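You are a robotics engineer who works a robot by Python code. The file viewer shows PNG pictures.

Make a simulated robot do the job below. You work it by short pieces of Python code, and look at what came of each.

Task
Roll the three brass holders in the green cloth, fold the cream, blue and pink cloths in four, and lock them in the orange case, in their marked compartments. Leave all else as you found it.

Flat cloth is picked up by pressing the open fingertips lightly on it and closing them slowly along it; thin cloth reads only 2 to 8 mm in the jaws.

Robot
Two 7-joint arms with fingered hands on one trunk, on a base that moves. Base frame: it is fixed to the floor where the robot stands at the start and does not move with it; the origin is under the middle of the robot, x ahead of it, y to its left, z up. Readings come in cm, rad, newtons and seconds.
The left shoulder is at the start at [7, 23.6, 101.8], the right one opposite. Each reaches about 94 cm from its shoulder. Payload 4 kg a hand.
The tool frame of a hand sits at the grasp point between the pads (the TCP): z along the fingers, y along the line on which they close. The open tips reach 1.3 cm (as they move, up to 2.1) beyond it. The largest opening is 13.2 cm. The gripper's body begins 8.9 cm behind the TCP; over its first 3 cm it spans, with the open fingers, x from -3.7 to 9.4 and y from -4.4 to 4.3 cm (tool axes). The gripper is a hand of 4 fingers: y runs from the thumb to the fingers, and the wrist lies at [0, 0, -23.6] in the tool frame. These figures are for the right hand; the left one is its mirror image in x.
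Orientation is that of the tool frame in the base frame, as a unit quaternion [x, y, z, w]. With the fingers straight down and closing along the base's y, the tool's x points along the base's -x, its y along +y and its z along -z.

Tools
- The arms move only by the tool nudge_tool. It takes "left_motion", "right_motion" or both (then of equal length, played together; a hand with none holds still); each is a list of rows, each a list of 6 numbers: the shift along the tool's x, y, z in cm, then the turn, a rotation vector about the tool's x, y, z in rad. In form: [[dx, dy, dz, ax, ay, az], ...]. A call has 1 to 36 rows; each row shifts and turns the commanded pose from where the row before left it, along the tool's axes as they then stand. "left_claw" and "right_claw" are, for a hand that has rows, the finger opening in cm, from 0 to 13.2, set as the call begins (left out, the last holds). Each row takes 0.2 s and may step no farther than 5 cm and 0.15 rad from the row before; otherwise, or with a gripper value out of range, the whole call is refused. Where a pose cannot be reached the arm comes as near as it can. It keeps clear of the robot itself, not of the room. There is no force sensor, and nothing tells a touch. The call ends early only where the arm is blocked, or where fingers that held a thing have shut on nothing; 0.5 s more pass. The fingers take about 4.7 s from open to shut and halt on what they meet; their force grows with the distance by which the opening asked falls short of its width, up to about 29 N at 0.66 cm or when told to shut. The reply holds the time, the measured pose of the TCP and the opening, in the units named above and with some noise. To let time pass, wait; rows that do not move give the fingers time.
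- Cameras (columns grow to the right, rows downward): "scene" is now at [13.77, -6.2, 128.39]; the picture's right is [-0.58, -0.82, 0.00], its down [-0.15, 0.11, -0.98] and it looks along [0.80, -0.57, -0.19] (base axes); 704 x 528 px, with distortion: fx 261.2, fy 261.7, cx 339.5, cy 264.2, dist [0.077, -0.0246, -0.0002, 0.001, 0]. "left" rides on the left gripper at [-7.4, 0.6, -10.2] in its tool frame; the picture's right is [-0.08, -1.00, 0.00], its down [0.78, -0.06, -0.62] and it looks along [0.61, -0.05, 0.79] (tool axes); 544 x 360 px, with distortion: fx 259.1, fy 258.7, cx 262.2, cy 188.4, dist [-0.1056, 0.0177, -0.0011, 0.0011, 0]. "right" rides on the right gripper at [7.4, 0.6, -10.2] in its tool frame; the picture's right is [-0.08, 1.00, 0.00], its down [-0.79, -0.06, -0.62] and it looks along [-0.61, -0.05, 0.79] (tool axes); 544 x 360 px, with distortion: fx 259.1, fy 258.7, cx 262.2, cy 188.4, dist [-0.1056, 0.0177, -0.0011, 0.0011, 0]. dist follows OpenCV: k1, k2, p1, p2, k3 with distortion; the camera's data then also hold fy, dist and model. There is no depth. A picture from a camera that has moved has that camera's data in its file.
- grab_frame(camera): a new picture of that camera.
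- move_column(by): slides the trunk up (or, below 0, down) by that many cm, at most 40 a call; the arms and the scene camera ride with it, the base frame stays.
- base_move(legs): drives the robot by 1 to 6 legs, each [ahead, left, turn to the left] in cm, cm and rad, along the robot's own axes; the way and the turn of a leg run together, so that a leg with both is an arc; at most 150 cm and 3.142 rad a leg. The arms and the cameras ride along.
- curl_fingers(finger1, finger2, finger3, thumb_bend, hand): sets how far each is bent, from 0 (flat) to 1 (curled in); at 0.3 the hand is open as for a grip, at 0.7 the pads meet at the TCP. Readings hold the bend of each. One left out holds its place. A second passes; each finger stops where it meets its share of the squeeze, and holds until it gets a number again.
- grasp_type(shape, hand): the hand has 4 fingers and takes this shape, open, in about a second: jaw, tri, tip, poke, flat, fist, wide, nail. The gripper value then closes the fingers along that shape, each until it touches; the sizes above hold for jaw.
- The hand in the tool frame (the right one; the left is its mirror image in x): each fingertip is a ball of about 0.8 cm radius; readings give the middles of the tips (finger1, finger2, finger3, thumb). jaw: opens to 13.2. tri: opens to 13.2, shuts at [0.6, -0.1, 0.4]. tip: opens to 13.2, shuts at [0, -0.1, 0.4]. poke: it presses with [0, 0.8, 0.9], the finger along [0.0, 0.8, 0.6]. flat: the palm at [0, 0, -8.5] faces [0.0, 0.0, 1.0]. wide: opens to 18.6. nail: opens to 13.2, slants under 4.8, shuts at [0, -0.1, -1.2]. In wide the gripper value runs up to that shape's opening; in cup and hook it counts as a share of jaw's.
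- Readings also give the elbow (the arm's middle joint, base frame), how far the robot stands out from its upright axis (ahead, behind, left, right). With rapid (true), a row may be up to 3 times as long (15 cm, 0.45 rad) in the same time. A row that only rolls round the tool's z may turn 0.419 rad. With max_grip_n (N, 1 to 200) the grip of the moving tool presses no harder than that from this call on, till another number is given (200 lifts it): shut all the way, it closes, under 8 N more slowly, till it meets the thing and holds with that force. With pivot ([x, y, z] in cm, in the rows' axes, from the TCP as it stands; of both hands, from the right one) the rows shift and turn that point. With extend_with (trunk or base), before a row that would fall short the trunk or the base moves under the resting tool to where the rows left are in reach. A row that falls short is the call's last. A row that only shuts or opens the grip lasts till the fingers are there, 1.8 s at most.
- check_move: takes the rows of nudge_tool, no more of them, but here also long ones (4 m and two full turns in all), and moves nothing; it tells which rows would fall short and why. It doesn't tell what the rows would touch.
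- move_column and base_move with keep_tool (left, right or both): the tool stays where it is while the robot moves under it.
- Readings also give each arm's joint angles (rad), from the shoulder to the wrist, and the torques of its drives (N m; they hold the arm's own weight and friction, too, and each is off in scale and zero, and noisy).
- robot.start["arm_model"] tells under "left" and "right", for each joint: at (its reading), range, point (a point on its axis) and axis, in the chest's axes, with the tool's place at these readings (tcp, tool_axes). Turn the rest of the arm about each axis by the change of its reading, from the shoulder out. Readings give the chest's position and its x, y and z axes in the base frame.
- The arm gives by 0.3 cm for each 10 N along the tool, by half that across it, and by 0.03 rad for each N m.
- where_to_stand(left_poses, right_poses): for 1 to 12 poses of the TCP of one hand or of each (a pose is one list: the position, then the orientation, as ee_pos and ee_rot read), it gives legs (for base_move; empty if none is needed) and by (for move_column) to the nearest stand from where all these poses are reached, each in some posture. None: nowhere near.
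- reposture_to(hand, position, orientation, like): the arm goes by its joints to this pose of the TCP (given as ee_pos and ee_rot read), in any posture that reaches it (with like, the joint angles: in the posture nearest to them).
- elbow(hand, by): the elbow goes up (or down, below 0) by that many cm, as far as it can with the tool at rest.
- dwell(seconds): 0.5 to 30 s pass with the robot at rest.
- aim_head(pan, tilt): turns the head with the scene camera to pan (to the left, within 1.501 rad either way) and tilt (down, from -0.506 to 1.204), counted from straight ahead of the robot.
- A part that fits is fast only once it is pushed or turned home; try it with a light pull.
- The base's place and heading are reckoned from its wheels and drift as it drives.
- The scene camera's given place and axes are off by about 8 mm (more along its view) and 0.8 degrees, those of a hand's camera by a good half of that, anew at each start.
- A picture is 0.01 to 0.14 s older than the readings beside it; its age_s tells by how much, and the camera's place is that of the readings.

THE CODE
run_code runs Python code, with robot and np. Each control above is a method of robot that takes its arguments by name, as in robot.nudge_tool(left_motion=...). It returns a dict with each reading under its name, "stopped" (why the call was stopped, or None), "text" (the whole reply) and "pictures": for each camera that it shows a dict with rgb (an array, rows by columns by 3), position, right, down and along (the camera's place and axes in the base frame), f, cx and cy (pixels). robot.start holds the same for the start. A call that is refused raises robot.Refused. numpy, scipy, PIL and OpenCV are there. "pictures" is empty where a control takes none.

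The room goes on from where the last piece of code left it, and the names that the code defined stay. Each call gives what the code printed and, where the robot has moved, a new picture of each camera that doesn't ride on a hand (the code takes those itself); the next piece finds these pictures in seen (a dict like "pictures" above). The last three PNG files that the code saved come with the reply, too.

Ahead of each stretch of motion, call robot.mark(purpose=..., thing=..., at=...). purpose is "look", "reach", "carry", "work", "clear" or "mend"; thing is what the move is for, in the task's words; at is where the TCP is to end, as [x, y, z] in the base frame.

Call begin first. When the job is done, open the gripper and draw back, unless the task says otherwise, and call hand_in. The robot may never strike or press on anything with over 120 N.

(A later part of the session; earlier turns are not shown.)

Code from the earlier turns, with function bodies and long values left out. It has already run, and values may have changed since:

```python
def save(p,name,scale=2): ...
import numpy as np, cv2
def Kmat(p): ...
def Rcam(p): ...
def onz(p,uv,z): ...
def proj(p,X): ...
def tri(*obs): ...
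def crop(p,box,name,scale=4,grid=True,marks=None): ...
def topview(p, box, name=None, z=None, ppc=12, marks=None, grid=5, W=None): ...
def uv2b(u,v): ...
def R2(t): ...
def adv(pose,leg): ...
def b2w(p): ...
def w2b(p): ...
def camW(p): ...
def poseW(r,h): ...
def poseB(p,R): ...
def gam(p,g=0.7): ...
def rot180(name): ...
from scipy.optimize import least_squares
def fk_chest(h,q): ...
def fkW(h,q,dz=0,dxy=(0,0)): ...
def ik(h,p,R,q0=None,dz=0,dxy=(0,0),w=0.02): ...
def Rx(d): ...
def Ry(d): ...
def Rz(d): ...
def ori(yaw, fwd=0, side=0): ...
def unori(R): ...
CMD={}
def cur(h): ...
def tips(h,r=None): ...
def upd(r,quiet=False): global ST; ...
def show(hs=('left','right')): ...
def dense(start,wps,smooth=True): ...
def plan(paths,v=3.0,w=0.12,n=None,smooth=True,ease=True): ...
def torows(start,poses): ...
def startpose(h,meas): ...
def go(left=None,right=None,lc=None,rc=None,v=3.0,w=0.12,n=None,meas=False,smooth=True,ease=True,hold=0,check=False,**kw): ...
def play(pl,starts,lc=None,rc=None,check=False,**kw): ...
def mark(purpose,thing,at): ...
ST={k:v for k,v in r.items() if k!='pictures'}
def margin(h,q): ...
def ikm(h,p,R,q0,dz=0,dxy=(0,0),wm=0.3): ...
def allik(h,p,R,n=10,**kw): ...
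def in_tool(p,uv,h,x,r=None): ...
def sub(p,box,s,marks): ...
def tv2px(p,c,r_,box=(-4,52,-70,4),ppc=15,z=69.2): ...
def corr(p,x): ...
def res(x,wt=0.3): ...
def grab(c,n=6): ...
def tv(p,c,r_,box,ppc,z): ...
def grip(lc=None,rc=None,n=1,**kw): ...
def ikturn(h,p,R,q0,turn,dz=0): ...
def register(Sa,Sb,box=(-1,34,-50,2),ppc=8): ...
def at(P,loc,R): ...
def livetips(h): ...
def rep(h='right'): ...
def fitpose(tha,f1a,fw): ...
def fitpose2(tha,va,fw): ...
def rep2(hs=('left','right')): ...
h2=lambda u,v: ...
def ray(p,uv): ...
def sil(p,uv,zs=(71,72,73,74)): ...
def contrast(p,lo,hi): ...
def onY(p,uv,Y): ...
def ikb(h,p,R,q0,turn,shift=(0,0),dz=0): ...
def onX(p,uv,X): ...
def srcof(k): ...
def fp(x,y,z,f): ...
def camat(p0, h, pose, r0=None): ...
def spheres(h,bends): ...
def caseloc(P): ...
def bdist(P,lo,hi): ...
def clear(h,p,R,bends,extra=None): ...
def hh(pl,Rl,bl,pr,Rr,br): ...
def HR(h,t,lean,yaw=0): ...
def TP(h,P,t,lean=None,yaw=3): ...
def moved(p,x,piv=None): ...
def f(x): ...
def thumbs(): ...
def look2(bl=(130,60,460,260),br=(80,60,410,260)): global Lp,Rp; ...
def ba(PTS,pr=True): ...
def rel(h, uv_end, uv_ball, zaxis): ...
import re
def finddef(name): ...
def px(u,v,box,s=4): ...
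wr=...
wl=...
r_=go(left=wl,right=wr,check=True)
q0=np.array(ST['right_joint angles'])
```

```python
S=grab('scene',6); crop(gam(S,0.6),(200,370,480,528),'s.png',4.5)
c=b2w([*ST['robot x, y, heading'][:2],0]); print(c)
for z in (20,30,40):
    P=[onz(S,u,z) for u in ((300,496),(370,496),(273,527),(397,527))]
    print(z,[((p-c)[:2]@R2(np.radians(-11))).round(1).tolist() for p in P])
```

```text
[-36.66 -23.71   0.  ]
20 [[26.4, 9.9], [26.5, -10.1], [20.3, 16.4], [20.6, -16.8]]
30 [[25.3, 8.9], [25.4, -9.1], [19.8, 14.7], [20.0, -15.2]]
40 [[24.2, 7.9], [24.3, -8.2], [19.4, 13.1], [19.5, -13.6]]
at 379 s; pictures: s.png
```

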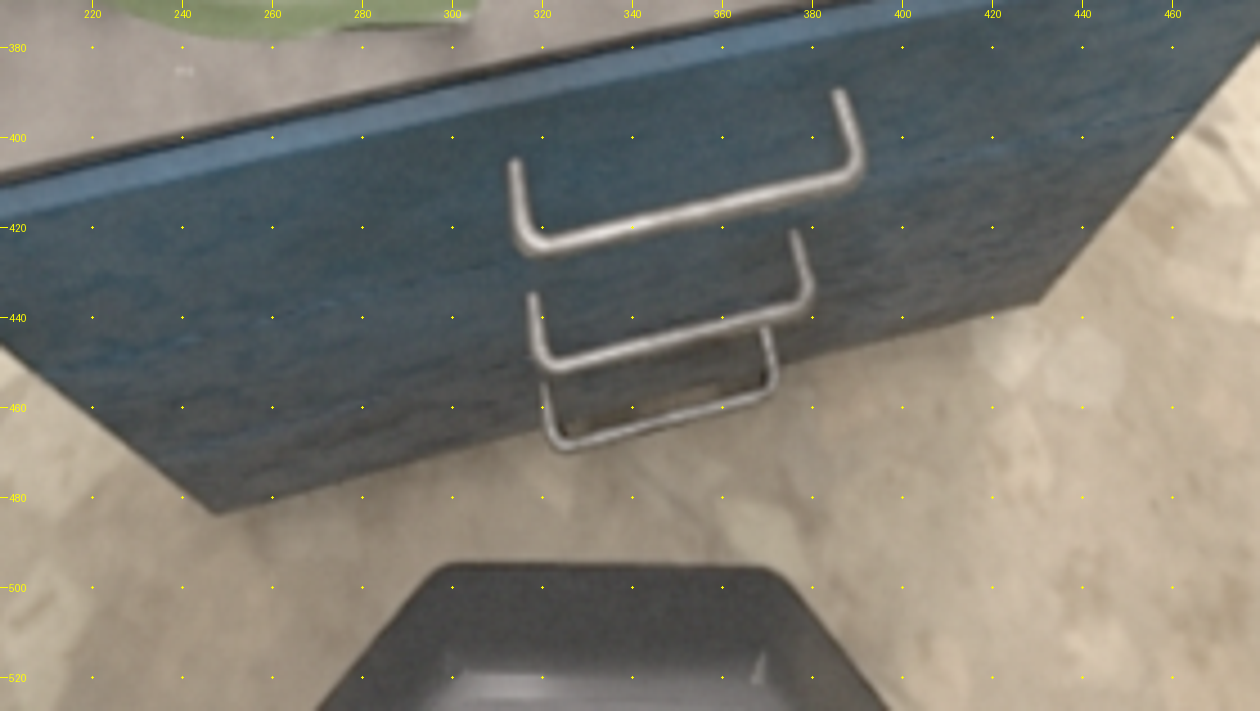

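```python
mark('mend','middle brass holder, lengthwise grip',[38,-48,82])
wr=[TP('right',[44.7,-53.6,73.5],33)+(1.5,),TP('right',[43.0,-54.0,78],30,22),([37.5,-48.5,82.5],ori(2,14,3))]
r_=go(right=wr,check=True)
if 'every row' in r_['text']:
    go(right=wr,v=2.5)
    Spre=grab('scene',6)
    r=robot.base_move(legs=[[0,0,0.5]],keep_tool='right'); upd(r); CMD.clear(); print(ST['robot x, y, heading'])
    upd(robot.curl_fingers(finger1=1.0,finger2=0.37,finger3=0.37,thumb_bend=0.37,hand='right'))
    show()
    Spost=grab('scene',6); Rp=grab('right',6); crop(gam(Rp,0.7),(0,0,544,360),'r.png',2.3,marks=proj(Rp,tips('right')))
    topview(gam(Rp,0.7),(36,52,-68,-32),'b.png',ppc=36,z=71.5,grid=1)
```

```text
8 rows: every row is in reach
right fingertips at the last pose, as now bent (base frame): [[100.9, -26.0, 86.3], [101.7, -23.9, 86.9], [102.6, -21.8, 87.4], [106.6, -24.6, 82.2]]
[47.31, -79.92, 1.454]
left [23.71  2.48 88.09] [-174.3   29.1  -18.8] w 5.7 q [2.054, 0.63, -1.88, 1.7, -0.911, 0.204, 1.087] tau [21.08, -1.71, 10.01, -2.83, 1.14, -0.15, -0.04]
   tips [[19.35, 5.27, 89.93], [21.3, 5.77, 90.95], [23.42, 6.42, 91.94], [23.3, 9.01, 85.08]] bend [1.0, 1.0, 1.0, 0.31]
right [ 37.27 -48.75  82.66] [ 1.8 14.2  2.7] w 5.28 q [1.967, 0.974, -1.819, 1.333, -1.471, 0.08, 0.627] tau [18.21, -4.91, 8.39, -0.71, 0.49, -0.21, -0.13]
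   tips [[34.01, -51.21, 86.28], [37.22, -44.79, 82.61], [39.36, -44.89, 83.4], [37.6, -55.07, 82.0]] bend [1.0, 0.52, 0.53, 0.39]
t 388.0 chest z 101.24
at 388 s; pictures: scene, r.png, b.png
```

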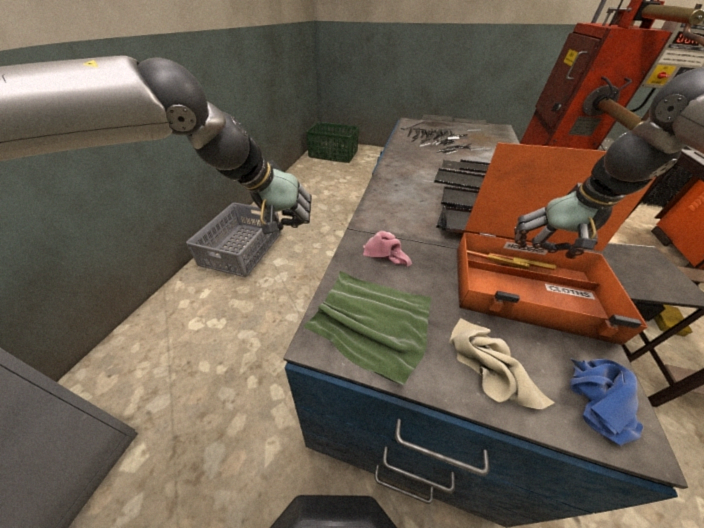

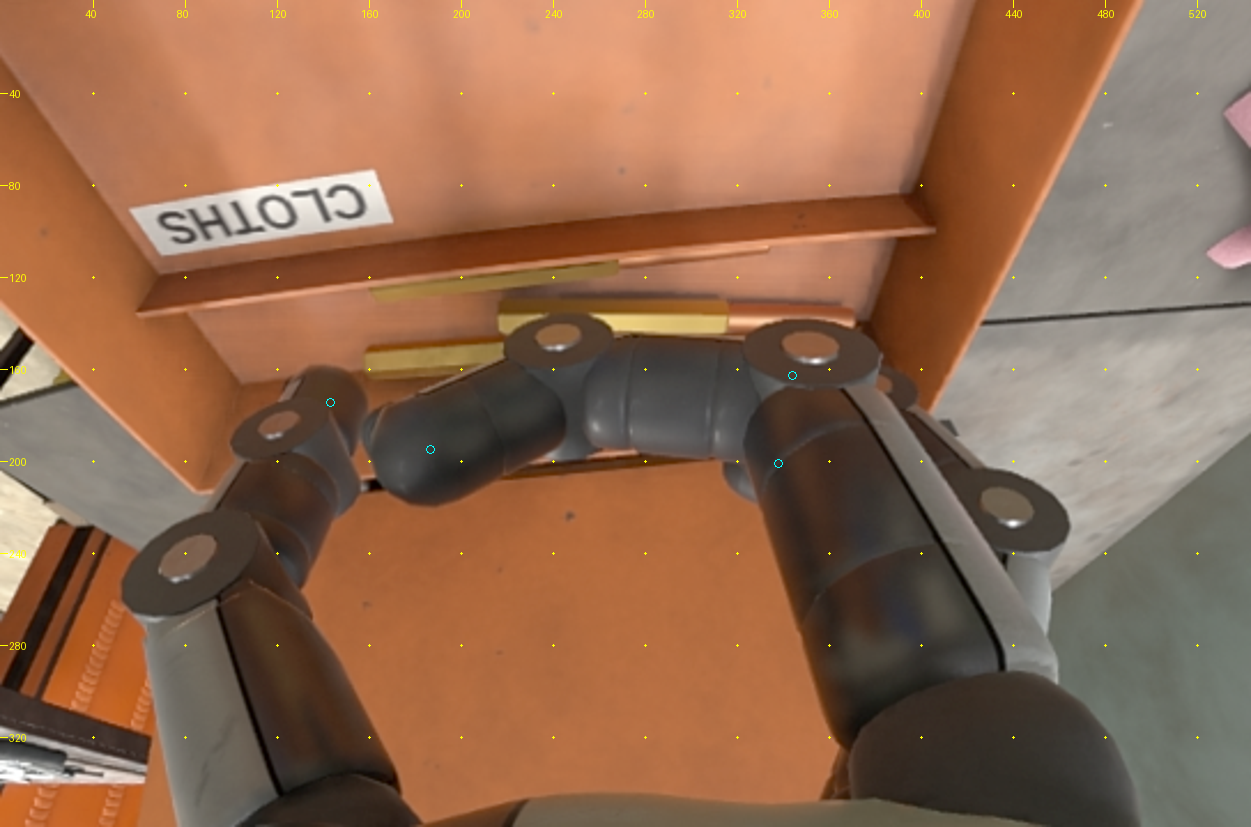

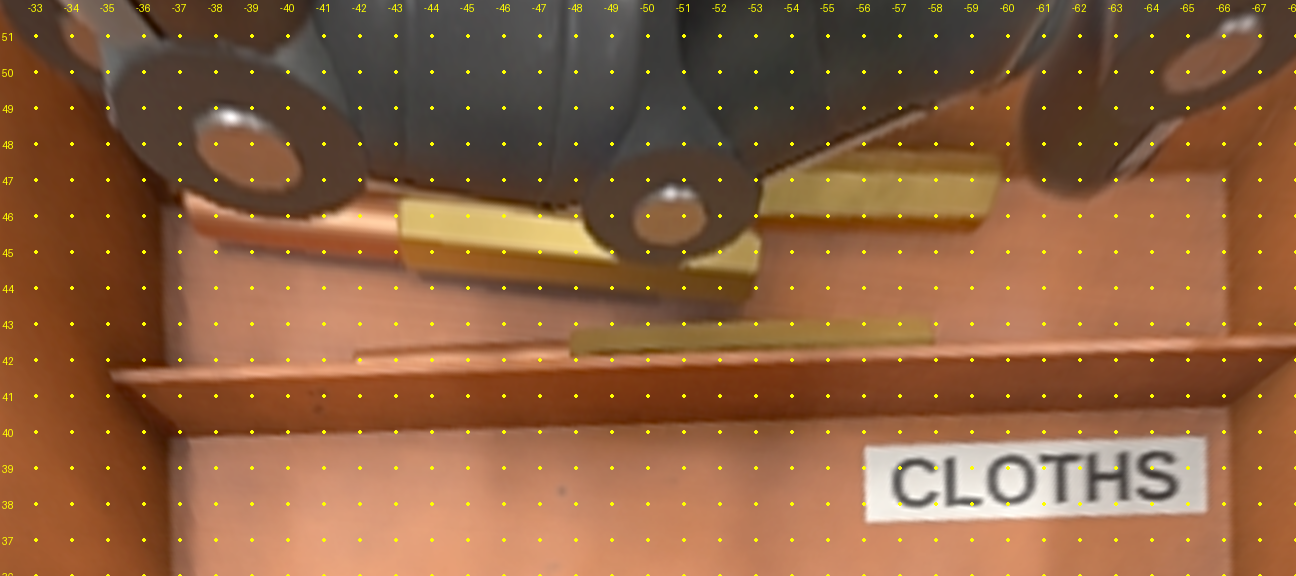

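```python
THL=np.array([-0.05,-6.6,0.42]); VL=np.array([-1.15,6.28,0.5])
def vpose(tha,va,fw,thl=None,vl=None):
    thl=THL if thl is None else thl; vl=VL if vl is None else vl
    def f(x):
        R=ori(x[0],fw,x[1]); d=R@(vl-thl); e=np.array(va)-np.array(tha); e=e*np.linalg.norm(d)/np.linalg.norm(e); return [d[0]-e[0],d[2]-e[2]]
    x=least_squares(f,[0,0]).x; R=ori(x[0],fw,x[1]); return at((np.array(va)+np.array(tha))/2,(vl+thl)/2,R),R
for fw in (2,3,4,5):
    Pg,Rg=vpose((44.45,-54.5,71.5),(45.25,-41.7,71.5),fw); print(fw,Pg.round(2),unori(Rg),clear('right',Pg,Rg,[1,.37,.37,.37]),end=' ')
    r=go(right=[(Pg+[-1.5,0,6],Rg),(Pg+[0,0,2.0],Rg,1.0),(Pg,Rg,0.4)],meas=True,check=True)
    if 'every row' in r['text']: break
mark('reach','middle brass holder',Pg)
go(right=[(Pg+[-1.2,0,5.5],Rg),(Pg+[-0.1,0,1.7],Rg,1.2)],v=2.2,meas=True); rep(); print(ST['right_fingertips'],tips('right').round(2))
Rp=grab('right',6); crop(gam(Rp,0.7),(60,80,544,260),'r.png',2.8,marks=proj(Rp,tips('right')))
topview(gam(Rp,0.7),(38,50,-62,-34),'b.png',ppc=46,z=71.5,grid=1,marks=tips('right'))
S=grab('scene',10); crop(gam(S),(450,215,580,300),'c.png',9,marks=proj(S,tips('right')))
```

```text
2 [ 44.23 -47.96  71.94] [1.3 2.  0.2] {'div': (0.7, 'f1.1'), 'back': (-0.2, 'f3.1'), 'lw': (5.3, 'f2.1'), 'rw': (10.8, 'f4.1'), 'front': (9.8, 'cam'), 'lid': (-0.1, 'block')} 13 rows: right hand would fall short: row 4, 5 (row 4: joint 3 at its end (1 is at the shoulder); short by 0.7 cm and 0.0 rad; another posture of the arm reaches the last pose; with extend_with the robot looks for a place from which the rows are in reach)
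right fingertips at the last pose, as now bent (base frame): [[103.4, -18.8, 76.3], [98.7, -14.2, 71.8], [99.7, -12.1, 72.1], [108.2, -18.1, 71.6]]
3 [ 44.22 -47.96  71.93] [1.3 3.  0.2] {'div': (0.6, 'f1.1'), 'back': (-0.2, 'f3.1'), 'lw': (5.3, 'f2.1'), 'rw': (10.8, 'f4.1'), 'front': (9.6, 'cam'), 'lid': (0.1, 'block')} 13 rows: every row is in reach
right fingertips at the last pose, as now bent (base frame): [[103.4, -18.9, 76.2], [98.7, -14.2, 71.8], [99.7, -12.1, 72.1], [108.2, -18.2, 71.6]]
cmd z 73.63 meas [ 44.21 -48.02  73.7 ] [1.4 3.2 0.4] tau [24.41, -1.73, 1.18, -5.99, 0.1, 0.07, -0.03] tips z [77.97 73.25 73.28 73.2 ]
[[2.31, -2.22, -4.42], [-0.05, 6.26, 0.49], [-2.24, 6.25, 0.58], [0.08, -6.64, 0.46]] [[ 41.71 -50.33  77.97]
 [ 44.14 -41.76  73.25]
 [ 46.33 -41.72  73.28]
 [ 44.32 -54.66  73.2 ]]
at 391 s; pictures: scene, r.png, b.png, c.png
```

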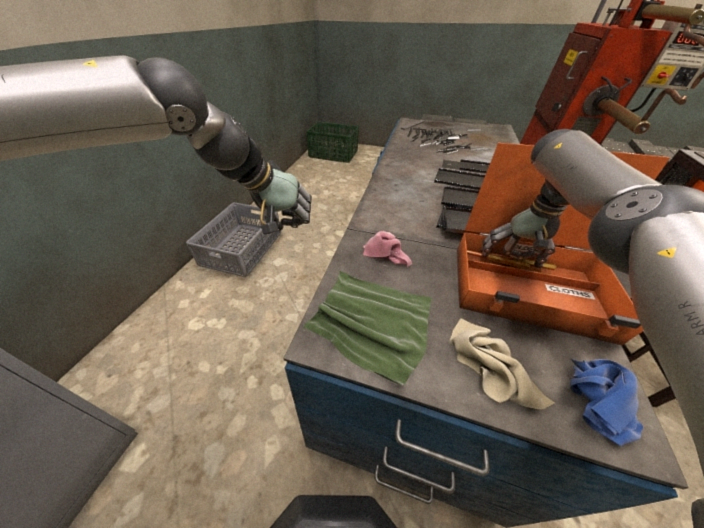

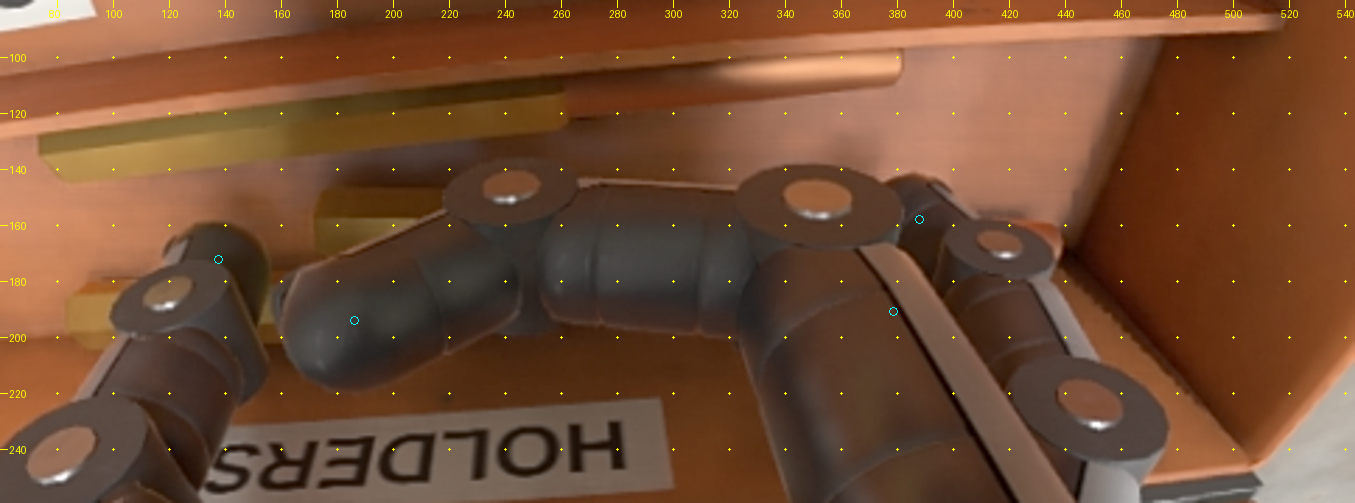

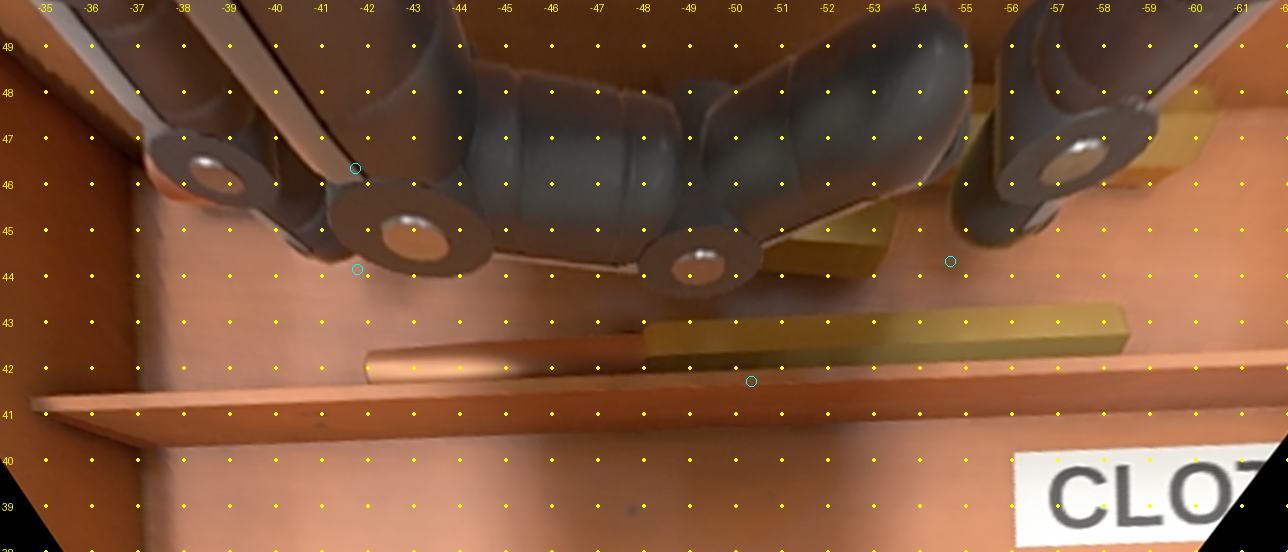

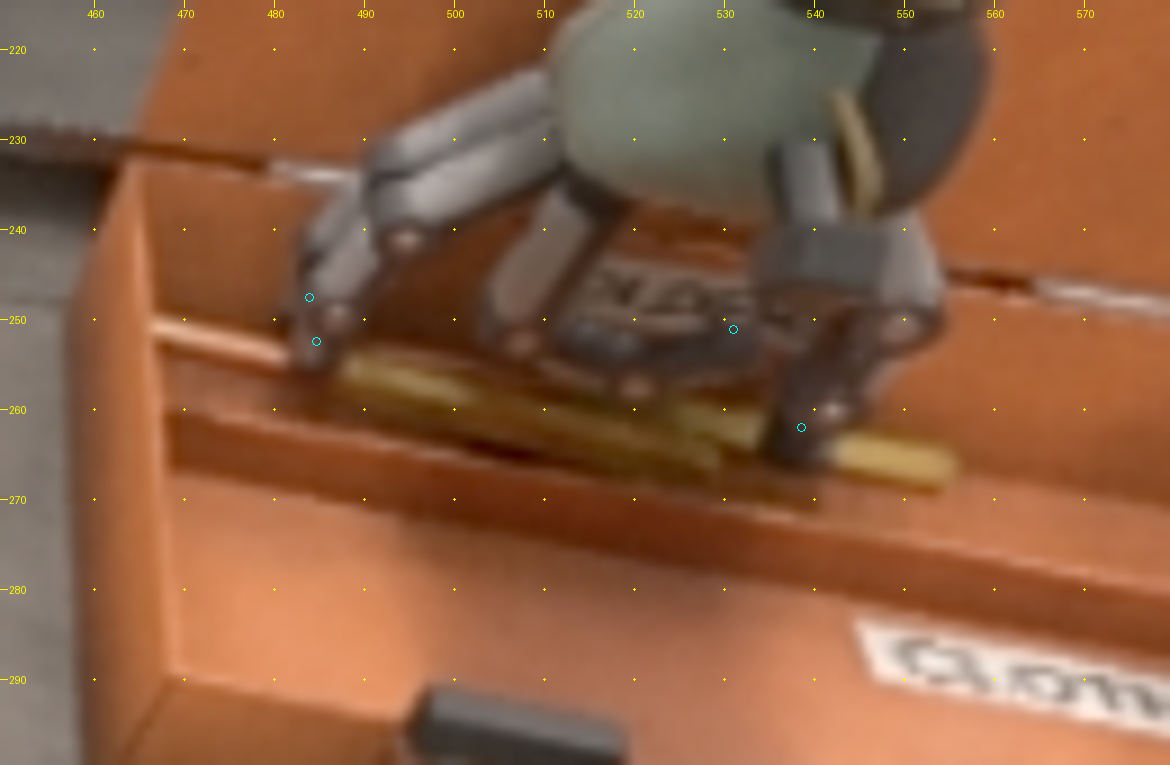

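```python
VL=np.array([-1.145,6.26,0.52]); THL=np.array([0.03,-6.64,0.45])
w=[vpose((44.5,-54.65,72.6),(45.36,-41.8,72.65),3.3)+(0.5,),vpose((44.55,-54.65,72.0),(45.05,-41.8,72.05),3.3)+(0.3,),vpose((44.6,-54.65,71.55),(44.85,-41.8,71.55),3.3)+(0.25,)]
r=go(right=w,check=True)
if 'every row' in r['text']:
    go(right=w); rep(); print(ST['right_fingertips'],tips('right').round(2))
    Rp=grab('right',6); crop(gam(Rp,0.7),(60,80,544,260),'r.png',2.8,marks=proj(Rp,tips('right')))
    S=grab('scene',10); crop(gam(S),(450,215,580,300),'c.png',9,marks=proj(S,tips('right')))
```

```text
7 rows: every row is in reach
right fingertips at the last pose, as now bent (base frame): [[103.6, -19.0, 76.3], [96.5, -13.7, 71.5], [97.3, -11.6, 71.7], [108.6, -18.1, 71.6]]
cmd z 72.00 meas [ 44.4  -48.11  72.76] [4.  4.  1.9] tau [16.23, -1.19, 1.15, -2.22, -0.23, -0.63, -0.16] tips z [76.94 72.45 72.52 72.11]
[[2.31, -2.22, -4.42], [-0.05, 6.26, 0.49], [-2.24, 6.25, 0.58], [0.08, -6.64, 0.46]] [[ 41.95 -50.63  76.94]
 [ 44.05 -41.85  72.45]
 [ 46.24 -41.71  72.52]
 [ 44.81 -54.72  72.11]]
at 393 s; pictures: scene, r.png, c.png
```

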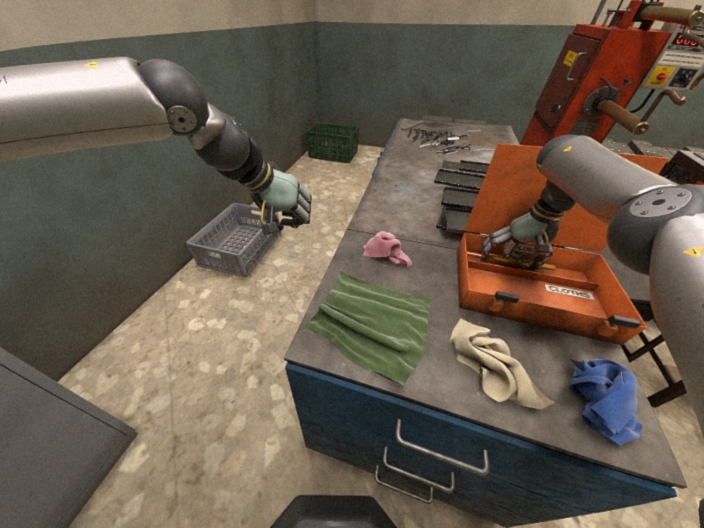

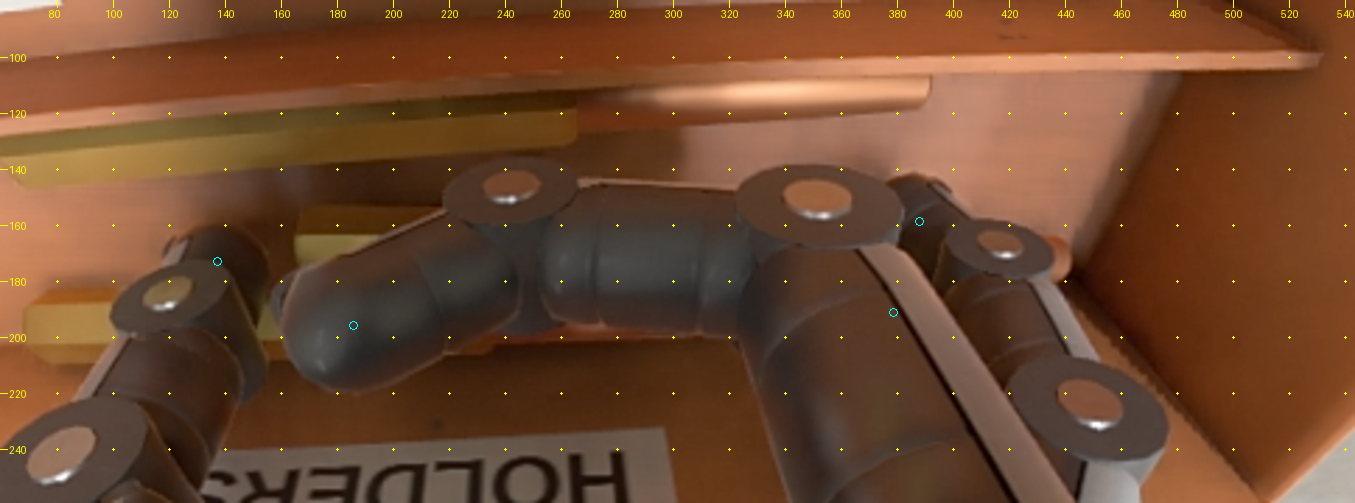

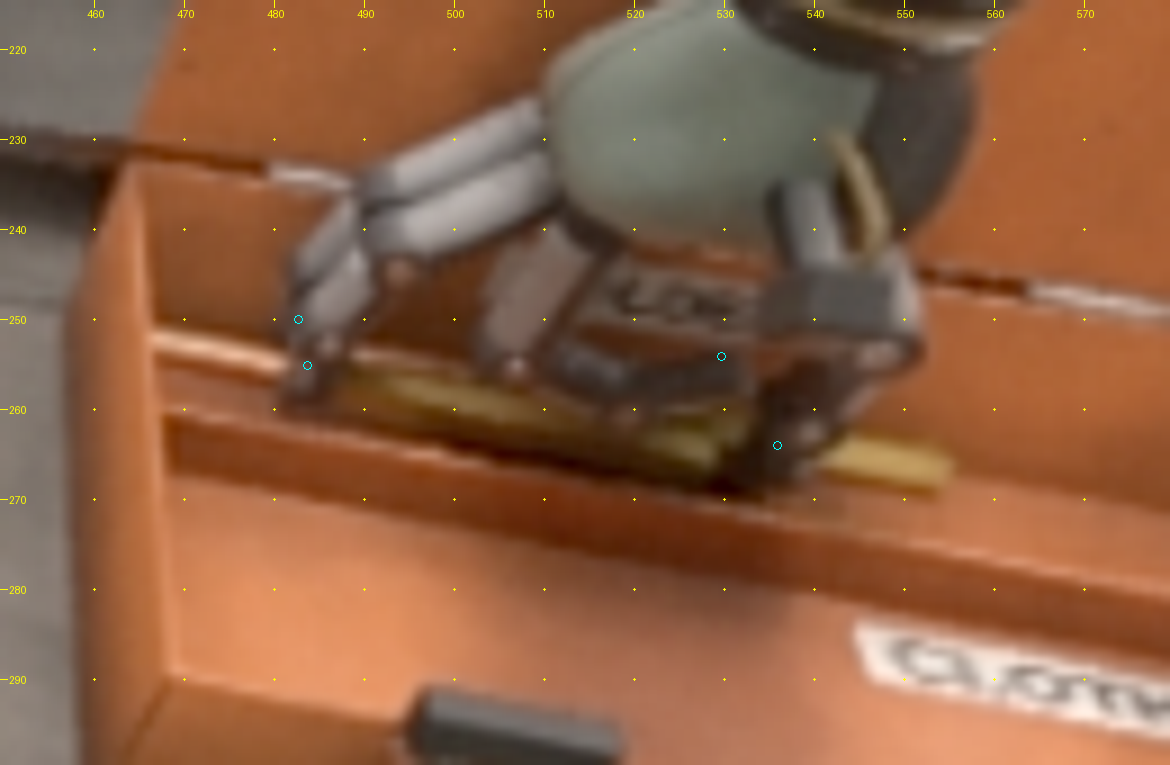

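```python
w=[vpose((44.65,-54.55,71.6),(45.0,-41.9,72.2),3.3)]
go(right=w,n=2,ease=False,max_grip_n=20); rep(); print(tips('right').round(2))
upd(robot.curl_fingers(finger2=0.48,finger3=0.48,thumb_bend=0.47,hand='right')); print(ST['right_fingertips'])
upd(robot.dwell(seconds=1.0)); print(ST['right_fingertips'],ST['right_bend']); rep(); print(tips('right').round(2))
Rp=grab('right',6); crop(gam(Rp,0.7),(60,80,544,260),'r.png',2.8,marks=proj(Rp,tips('right')))
S=grab('scene',10); crop(gam(S),(450,215,580,300),'c.png',9,marks=proj(S,tips('right')))
```

```text
cmd z 72.36 meas [ 44.3  -48.16  72.64] [3.5 3.4 3.6] tau [21.77, -1.31, 0.95, -4.43, -0.17, -0.41, 0.01] tips z [76.77 72.52 72.52 71.87]
[[ 41.87 -50.78  76.77]
 [ 44.   -41.89  72.52]
 [ 46.31 -41.77  72.52]
 [ 44.73 -54.86  71.87]]
[[2.31, -2.22, -4.42], [-0.02, 4.78, 0.57], [-2.31, 5.69, 0.47], [0.06, -4.32, 0.28]]
[[2.31, -2.22, -4.42], [0.04, 4.58, 0.5], [-2.26, 5.47, 0.51], [-0.04, -5.03, 0.41]] [1.0, 0.47, 0.42, 0.47]
cmd z 72.36 meas [ 44.42 -48.14  72.63] [3.4 3.5 3.4] tau [21.22, -1.74, 1.18, -4.21, -0.21, -0.1, -0.14] tips z [76.76 72.38 72.57 71.95]
[[ 41.98 -50.73  76.76]
 [ 44.15 -43.54  72.38]
 [ 46.39 -42.53  72.57]
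 [ 44.78 -53.12  71.95]]
at 396 s; pictures: scene, r.png, c.png
```

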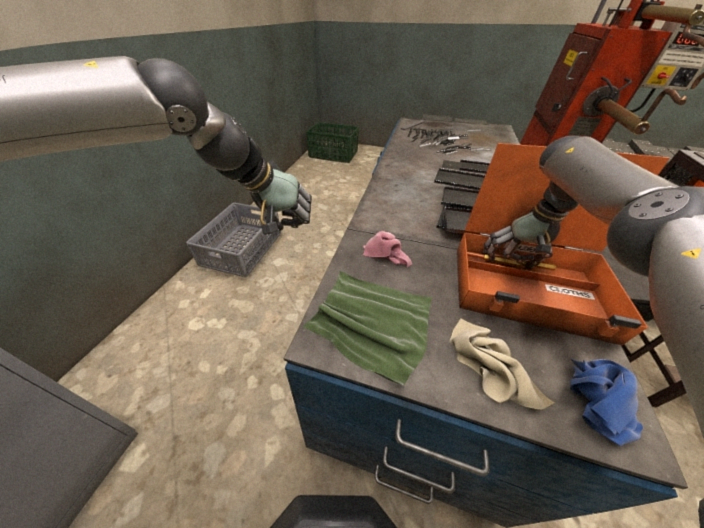

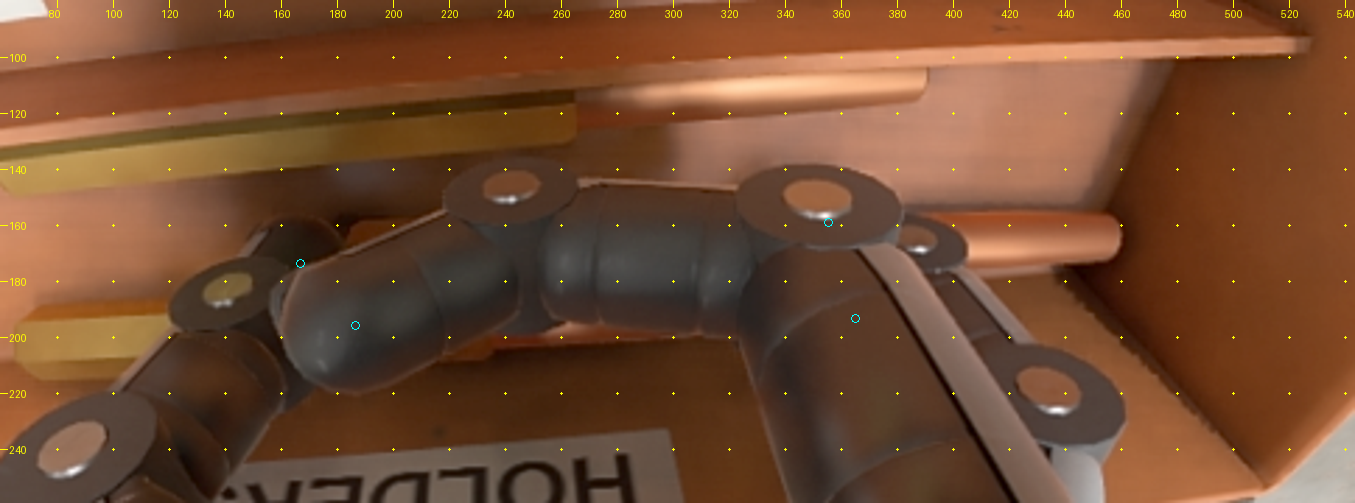

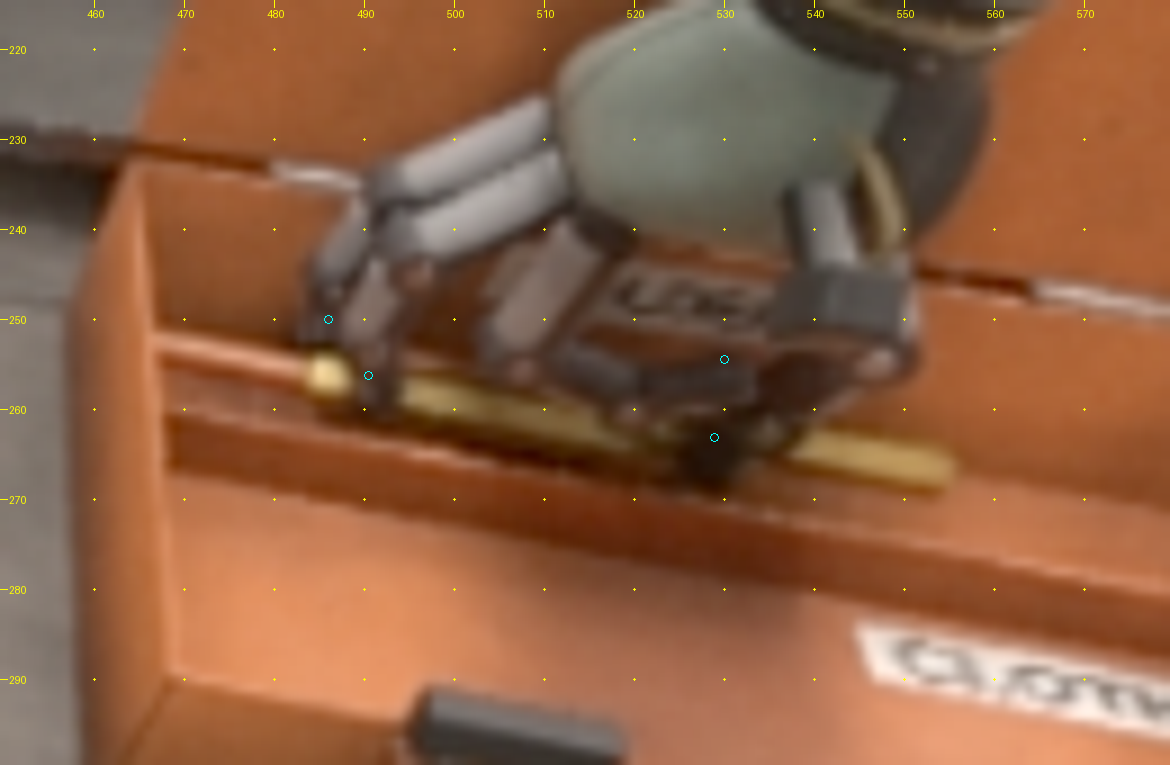

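```python
Rp=grab('right',8)
topview(gam(Rp,0.7),(38,50,-62,-34),'b.png',ppc=46,z=71.35,grid=1,marks=tips('right'))
crop(gam(Rp,0.7),(340,80,544,230),'r.png',6,marks=proj(Rp,tips('right')))
print(Rp['position'])
for z in (71.2,71.35,71.5,71.7):
    print(z,'rod end',onz(Rp,(457,163.5),z).round(2),'rod',onz(Rp,(410,164.5),z).round(2),'wall corner',onz(Rp,(437,174.5),z-0.8).round(2),'div foot',onz(Rp,(478,100),z-0.8).round(2))
```

```text
[ 36.64 -48.67  82.57]
71.2 rod end [ 45.65 -36.26  71.2 ] rod [ 45.57 -39.45  71.2 ] wall corner [ 47.15 -36.47  70.4 ] div foot [ 41.93 -36.25  70.4 ]
71.35 rod end [ 45.54 -36.42  71.35] rod [ 45.46 -39.57  71.35] wall corner [ 47.02 -36.62  70.55] div foot [ 41.86 -36.4   70.55]
71.5 rod end [ 45.42 -36.59  71.5 ] rod [ 45.34 -39.7   71.5 ] wall corner [ 46.89 -36.77  70.7 ] div foot [ 41.8  -36.56  70.7 ]
71.7 rod end [ 45.26 -36.8   71.7 ] rod [ 45.18 -39.86  71.7 ] wall corner [ 46.72 -36.97  70.9 ] div foot [ 41.71 -36.76  70.9 ]
at 396 s; pictures: b.png, r.png
```

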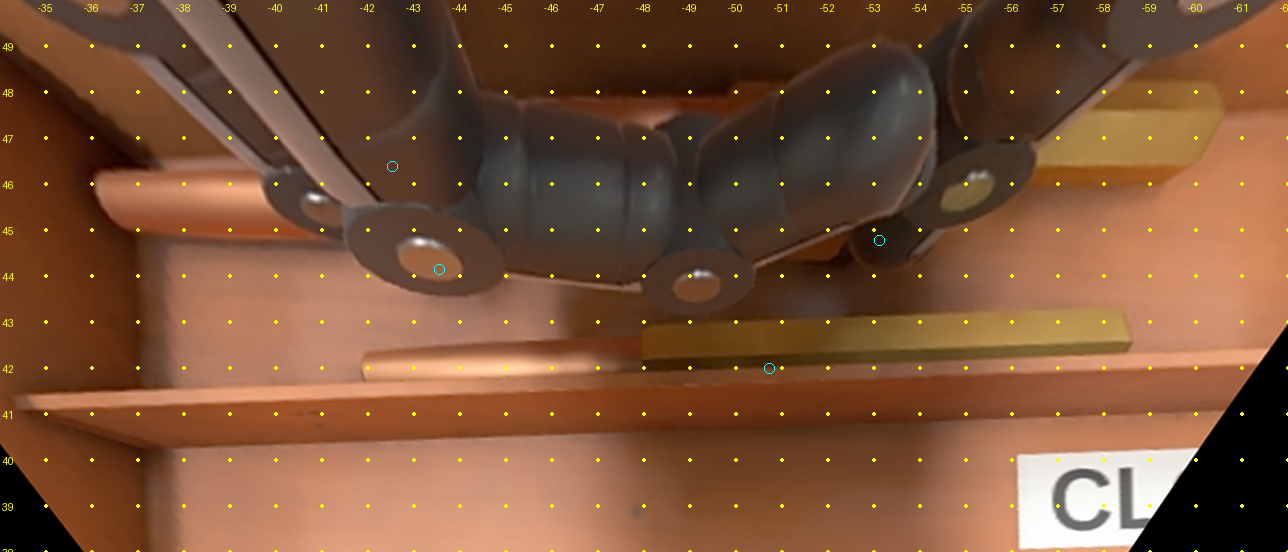

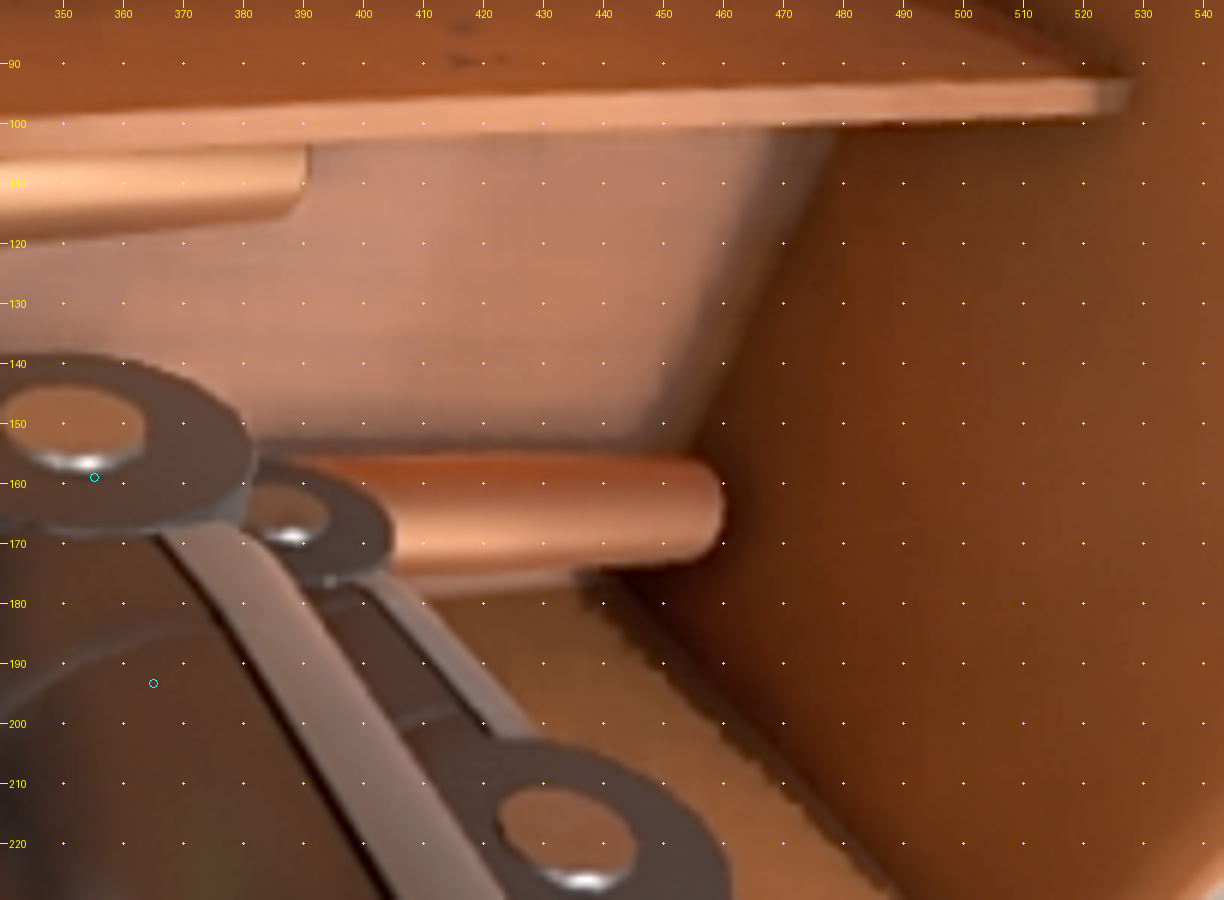

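```python
mark('mend','middle brass holder, re-seat the grip',[44.4,-47.5,72.2])
upd(robot.curl_fingers(finger2=0.35,finger3=0.35,thumb_bend=0.40,hand='right')); print(ST['right_fingertips'])
VL=np.array([-1.145,6.6,0.52]); THL=np.array([0.03,-6.1,0.45])
w=[vpose((44.95,-53.65,71.6),(45.35,-40.95,72.15),3.3)+(0.35,),vpose((44.95,-53.65,71.3),(45.35,-40.95,71.6),3.3)+(0.25,)]
go(right=w,ease=False); rep(); print(ST['right_fingertips'],tips('right').round(2))
Rp=grab('right',6); crop(gam(Rp,0.7),(60,80,544,260),'r.png',2.8,marks=proj(Rp,tips('right')))
S=grab('scene',10); crop(gam(S),(450,215,580,300),'c.png',9,marks=proj(S,tips('right')))
```

```text
[[2.31, -2.22, -4.42], [-0.04, 6.6, 0.52], [-2.28, 6.45, 0.53], [0.02, -6.3, 0.5]]
cmd z 71.90 meas [ 44.57 -47.62  72.06] [3.6 3.5 1.6] tau [22.91, -1.43, 1.95, -4.87, 0.08, -0.05, -0.14] tips z [76.27 71.7  71.83 71.47]
[[2.31, -2.22, -4.42], [-0.04, 6.6, 0.52], [-2.29, 6.59, 0.54], [0.02, -6.21, 0.44]] [[ 42.13 -50.1   76.27]
 [ 44.23 -41.02  71.7 ]
 [ 46.48 -40.9   71.83]
 [ 44.96 -53.81  71.47]]
at 399 s; pictures: scene, r.png, c.png
```

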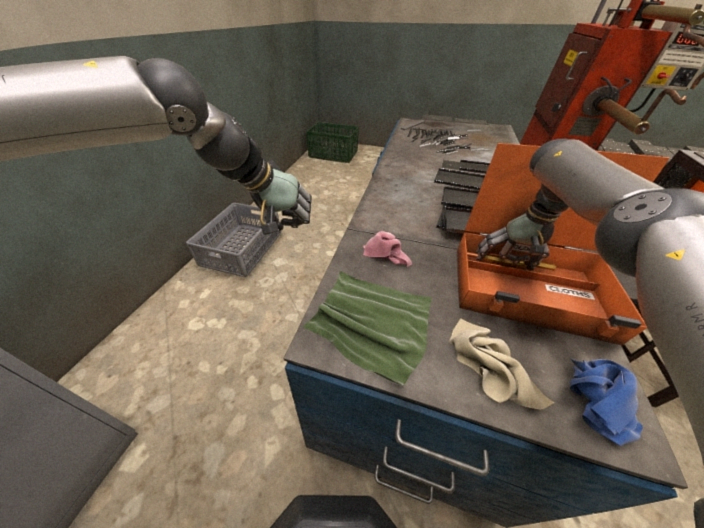

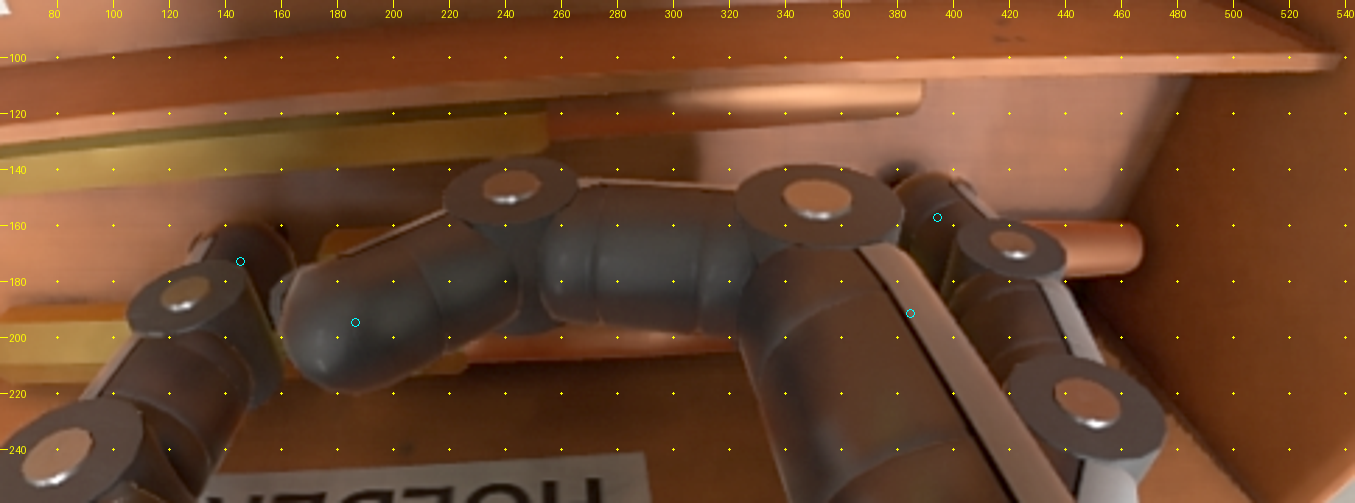

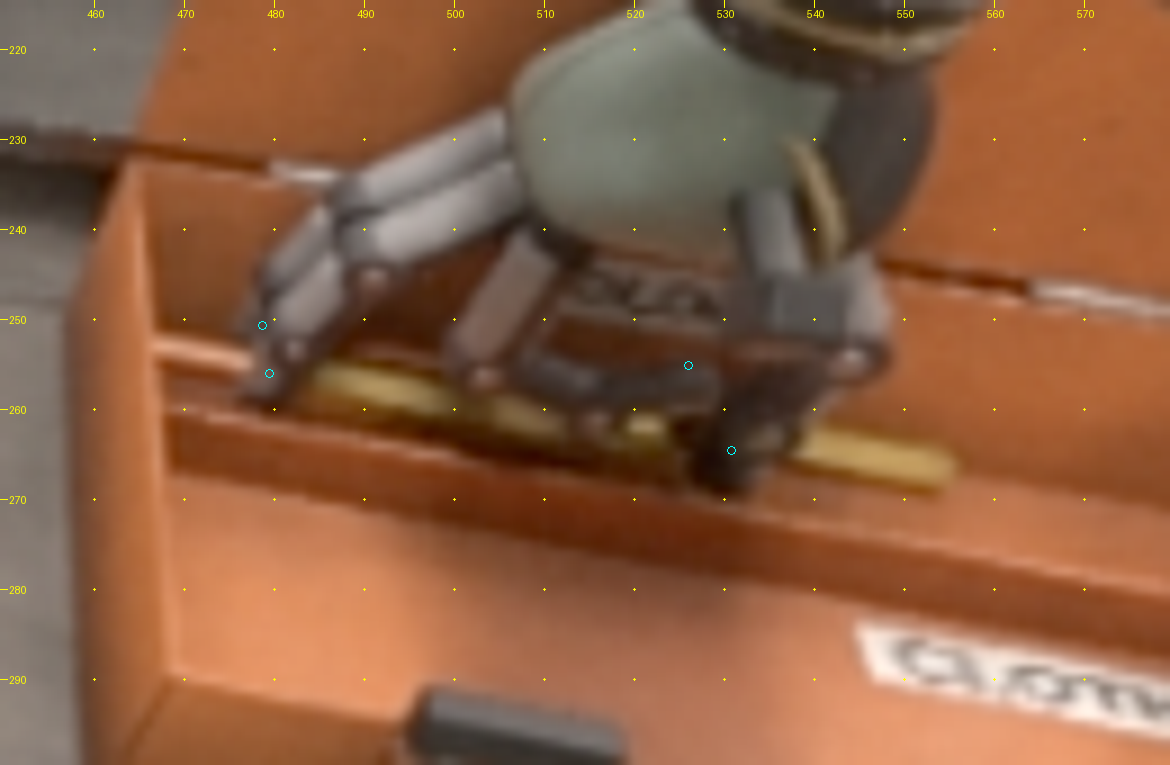

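```python
w=[vpose((45.05,-53.65,71.3),(45.35,-40.95,71.4),3.3)]
go(right=w,n=1); rep()
upd(robot.curl_fingers(finger2=0.465,finger3=0.465,thumb_bend=0.46,hand='right')); print(ST['right_fingertips'])
upd(robot.dwell(seconds=1.0)); print(ST['right_fingertips'],ST['right_bend']); rep(); print(tips('right').round(2))
T=np.array(ST['right_fingertips']); span=T[1:3,1]-T[3,1]; print(span)
if span.min()>10.6:
    p,R=CMD['right']; mark('carry','middle brass holder',p+[0,0,3])
    go(right=[(p+[0,-0.15,1.0],R,0.25),(p+[-0.3,-0.6,3.0],R,0.5)]); rep(); print(ST['right_fingertips'])
Rp=grab('right',6); crop(gam(Rp,0.7),(60,80,544,260),'r.png',2.8,marks=proj(Rp,tips('right')))
S=grab('scene',10); crop(gam(S),(450,215,580,300),'c.png',9,marks=proj(S,tips('right')))
```

```text
cmd z 71.80 meas [ 44.66 -47.49  71.99] [4.1 3.6 1.1] tau [23.15, -1.26, 2.04, -4.38, -0.04, -0.13, -0.17] tips z [76.22 71.57 71.65 71.46]
[[2.31, -2.22, -4.42], [-0.02, 6.47, 0.52], [-2.32, 6.44, 0.59], [-0.06, -5.22, 0.39]]
[[2.31, -2.22, -4.42], [-0.02, 6.47, 0.52], [-2.32, 6.44, 0.59], [-0.06, -5.22, 0.39]] [1.0, 0.36, 0.36, 0.46]
cmd z 71.80 meas [ 44.63 -47.6   72.01] [4.  3.7 0.7] tau [22.35, -1.93, 2.26, -4.2, 0.17, 0.35, -0.14] tips z [76.25 71.55 71.62 71.58]
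[[ 42.21 -50.03  76.25]
 [ 44.23 -41.13  71.55]
 [ 46.53 -41.    71.62]
 [ 45.08 -52.79  71.58]]
[11.69 11.66]
cmd z 74.80 meas [ 44.25 -48.1   74.84] [4.  3.6 0.8] tau [23.83, -2.73, 1.75, -5.74, 0.2, 0.06, -0.16] tips z [79.08 74.22 74.29 74.37]
[[2.31, -2.22, -4.42], [0.05, 5.61, 0.67], [-2.31, 5.93, 0.75], [-0.01, -4.94, 0.42]]
at 405 s; pictures: scene, r.png, c.png
```

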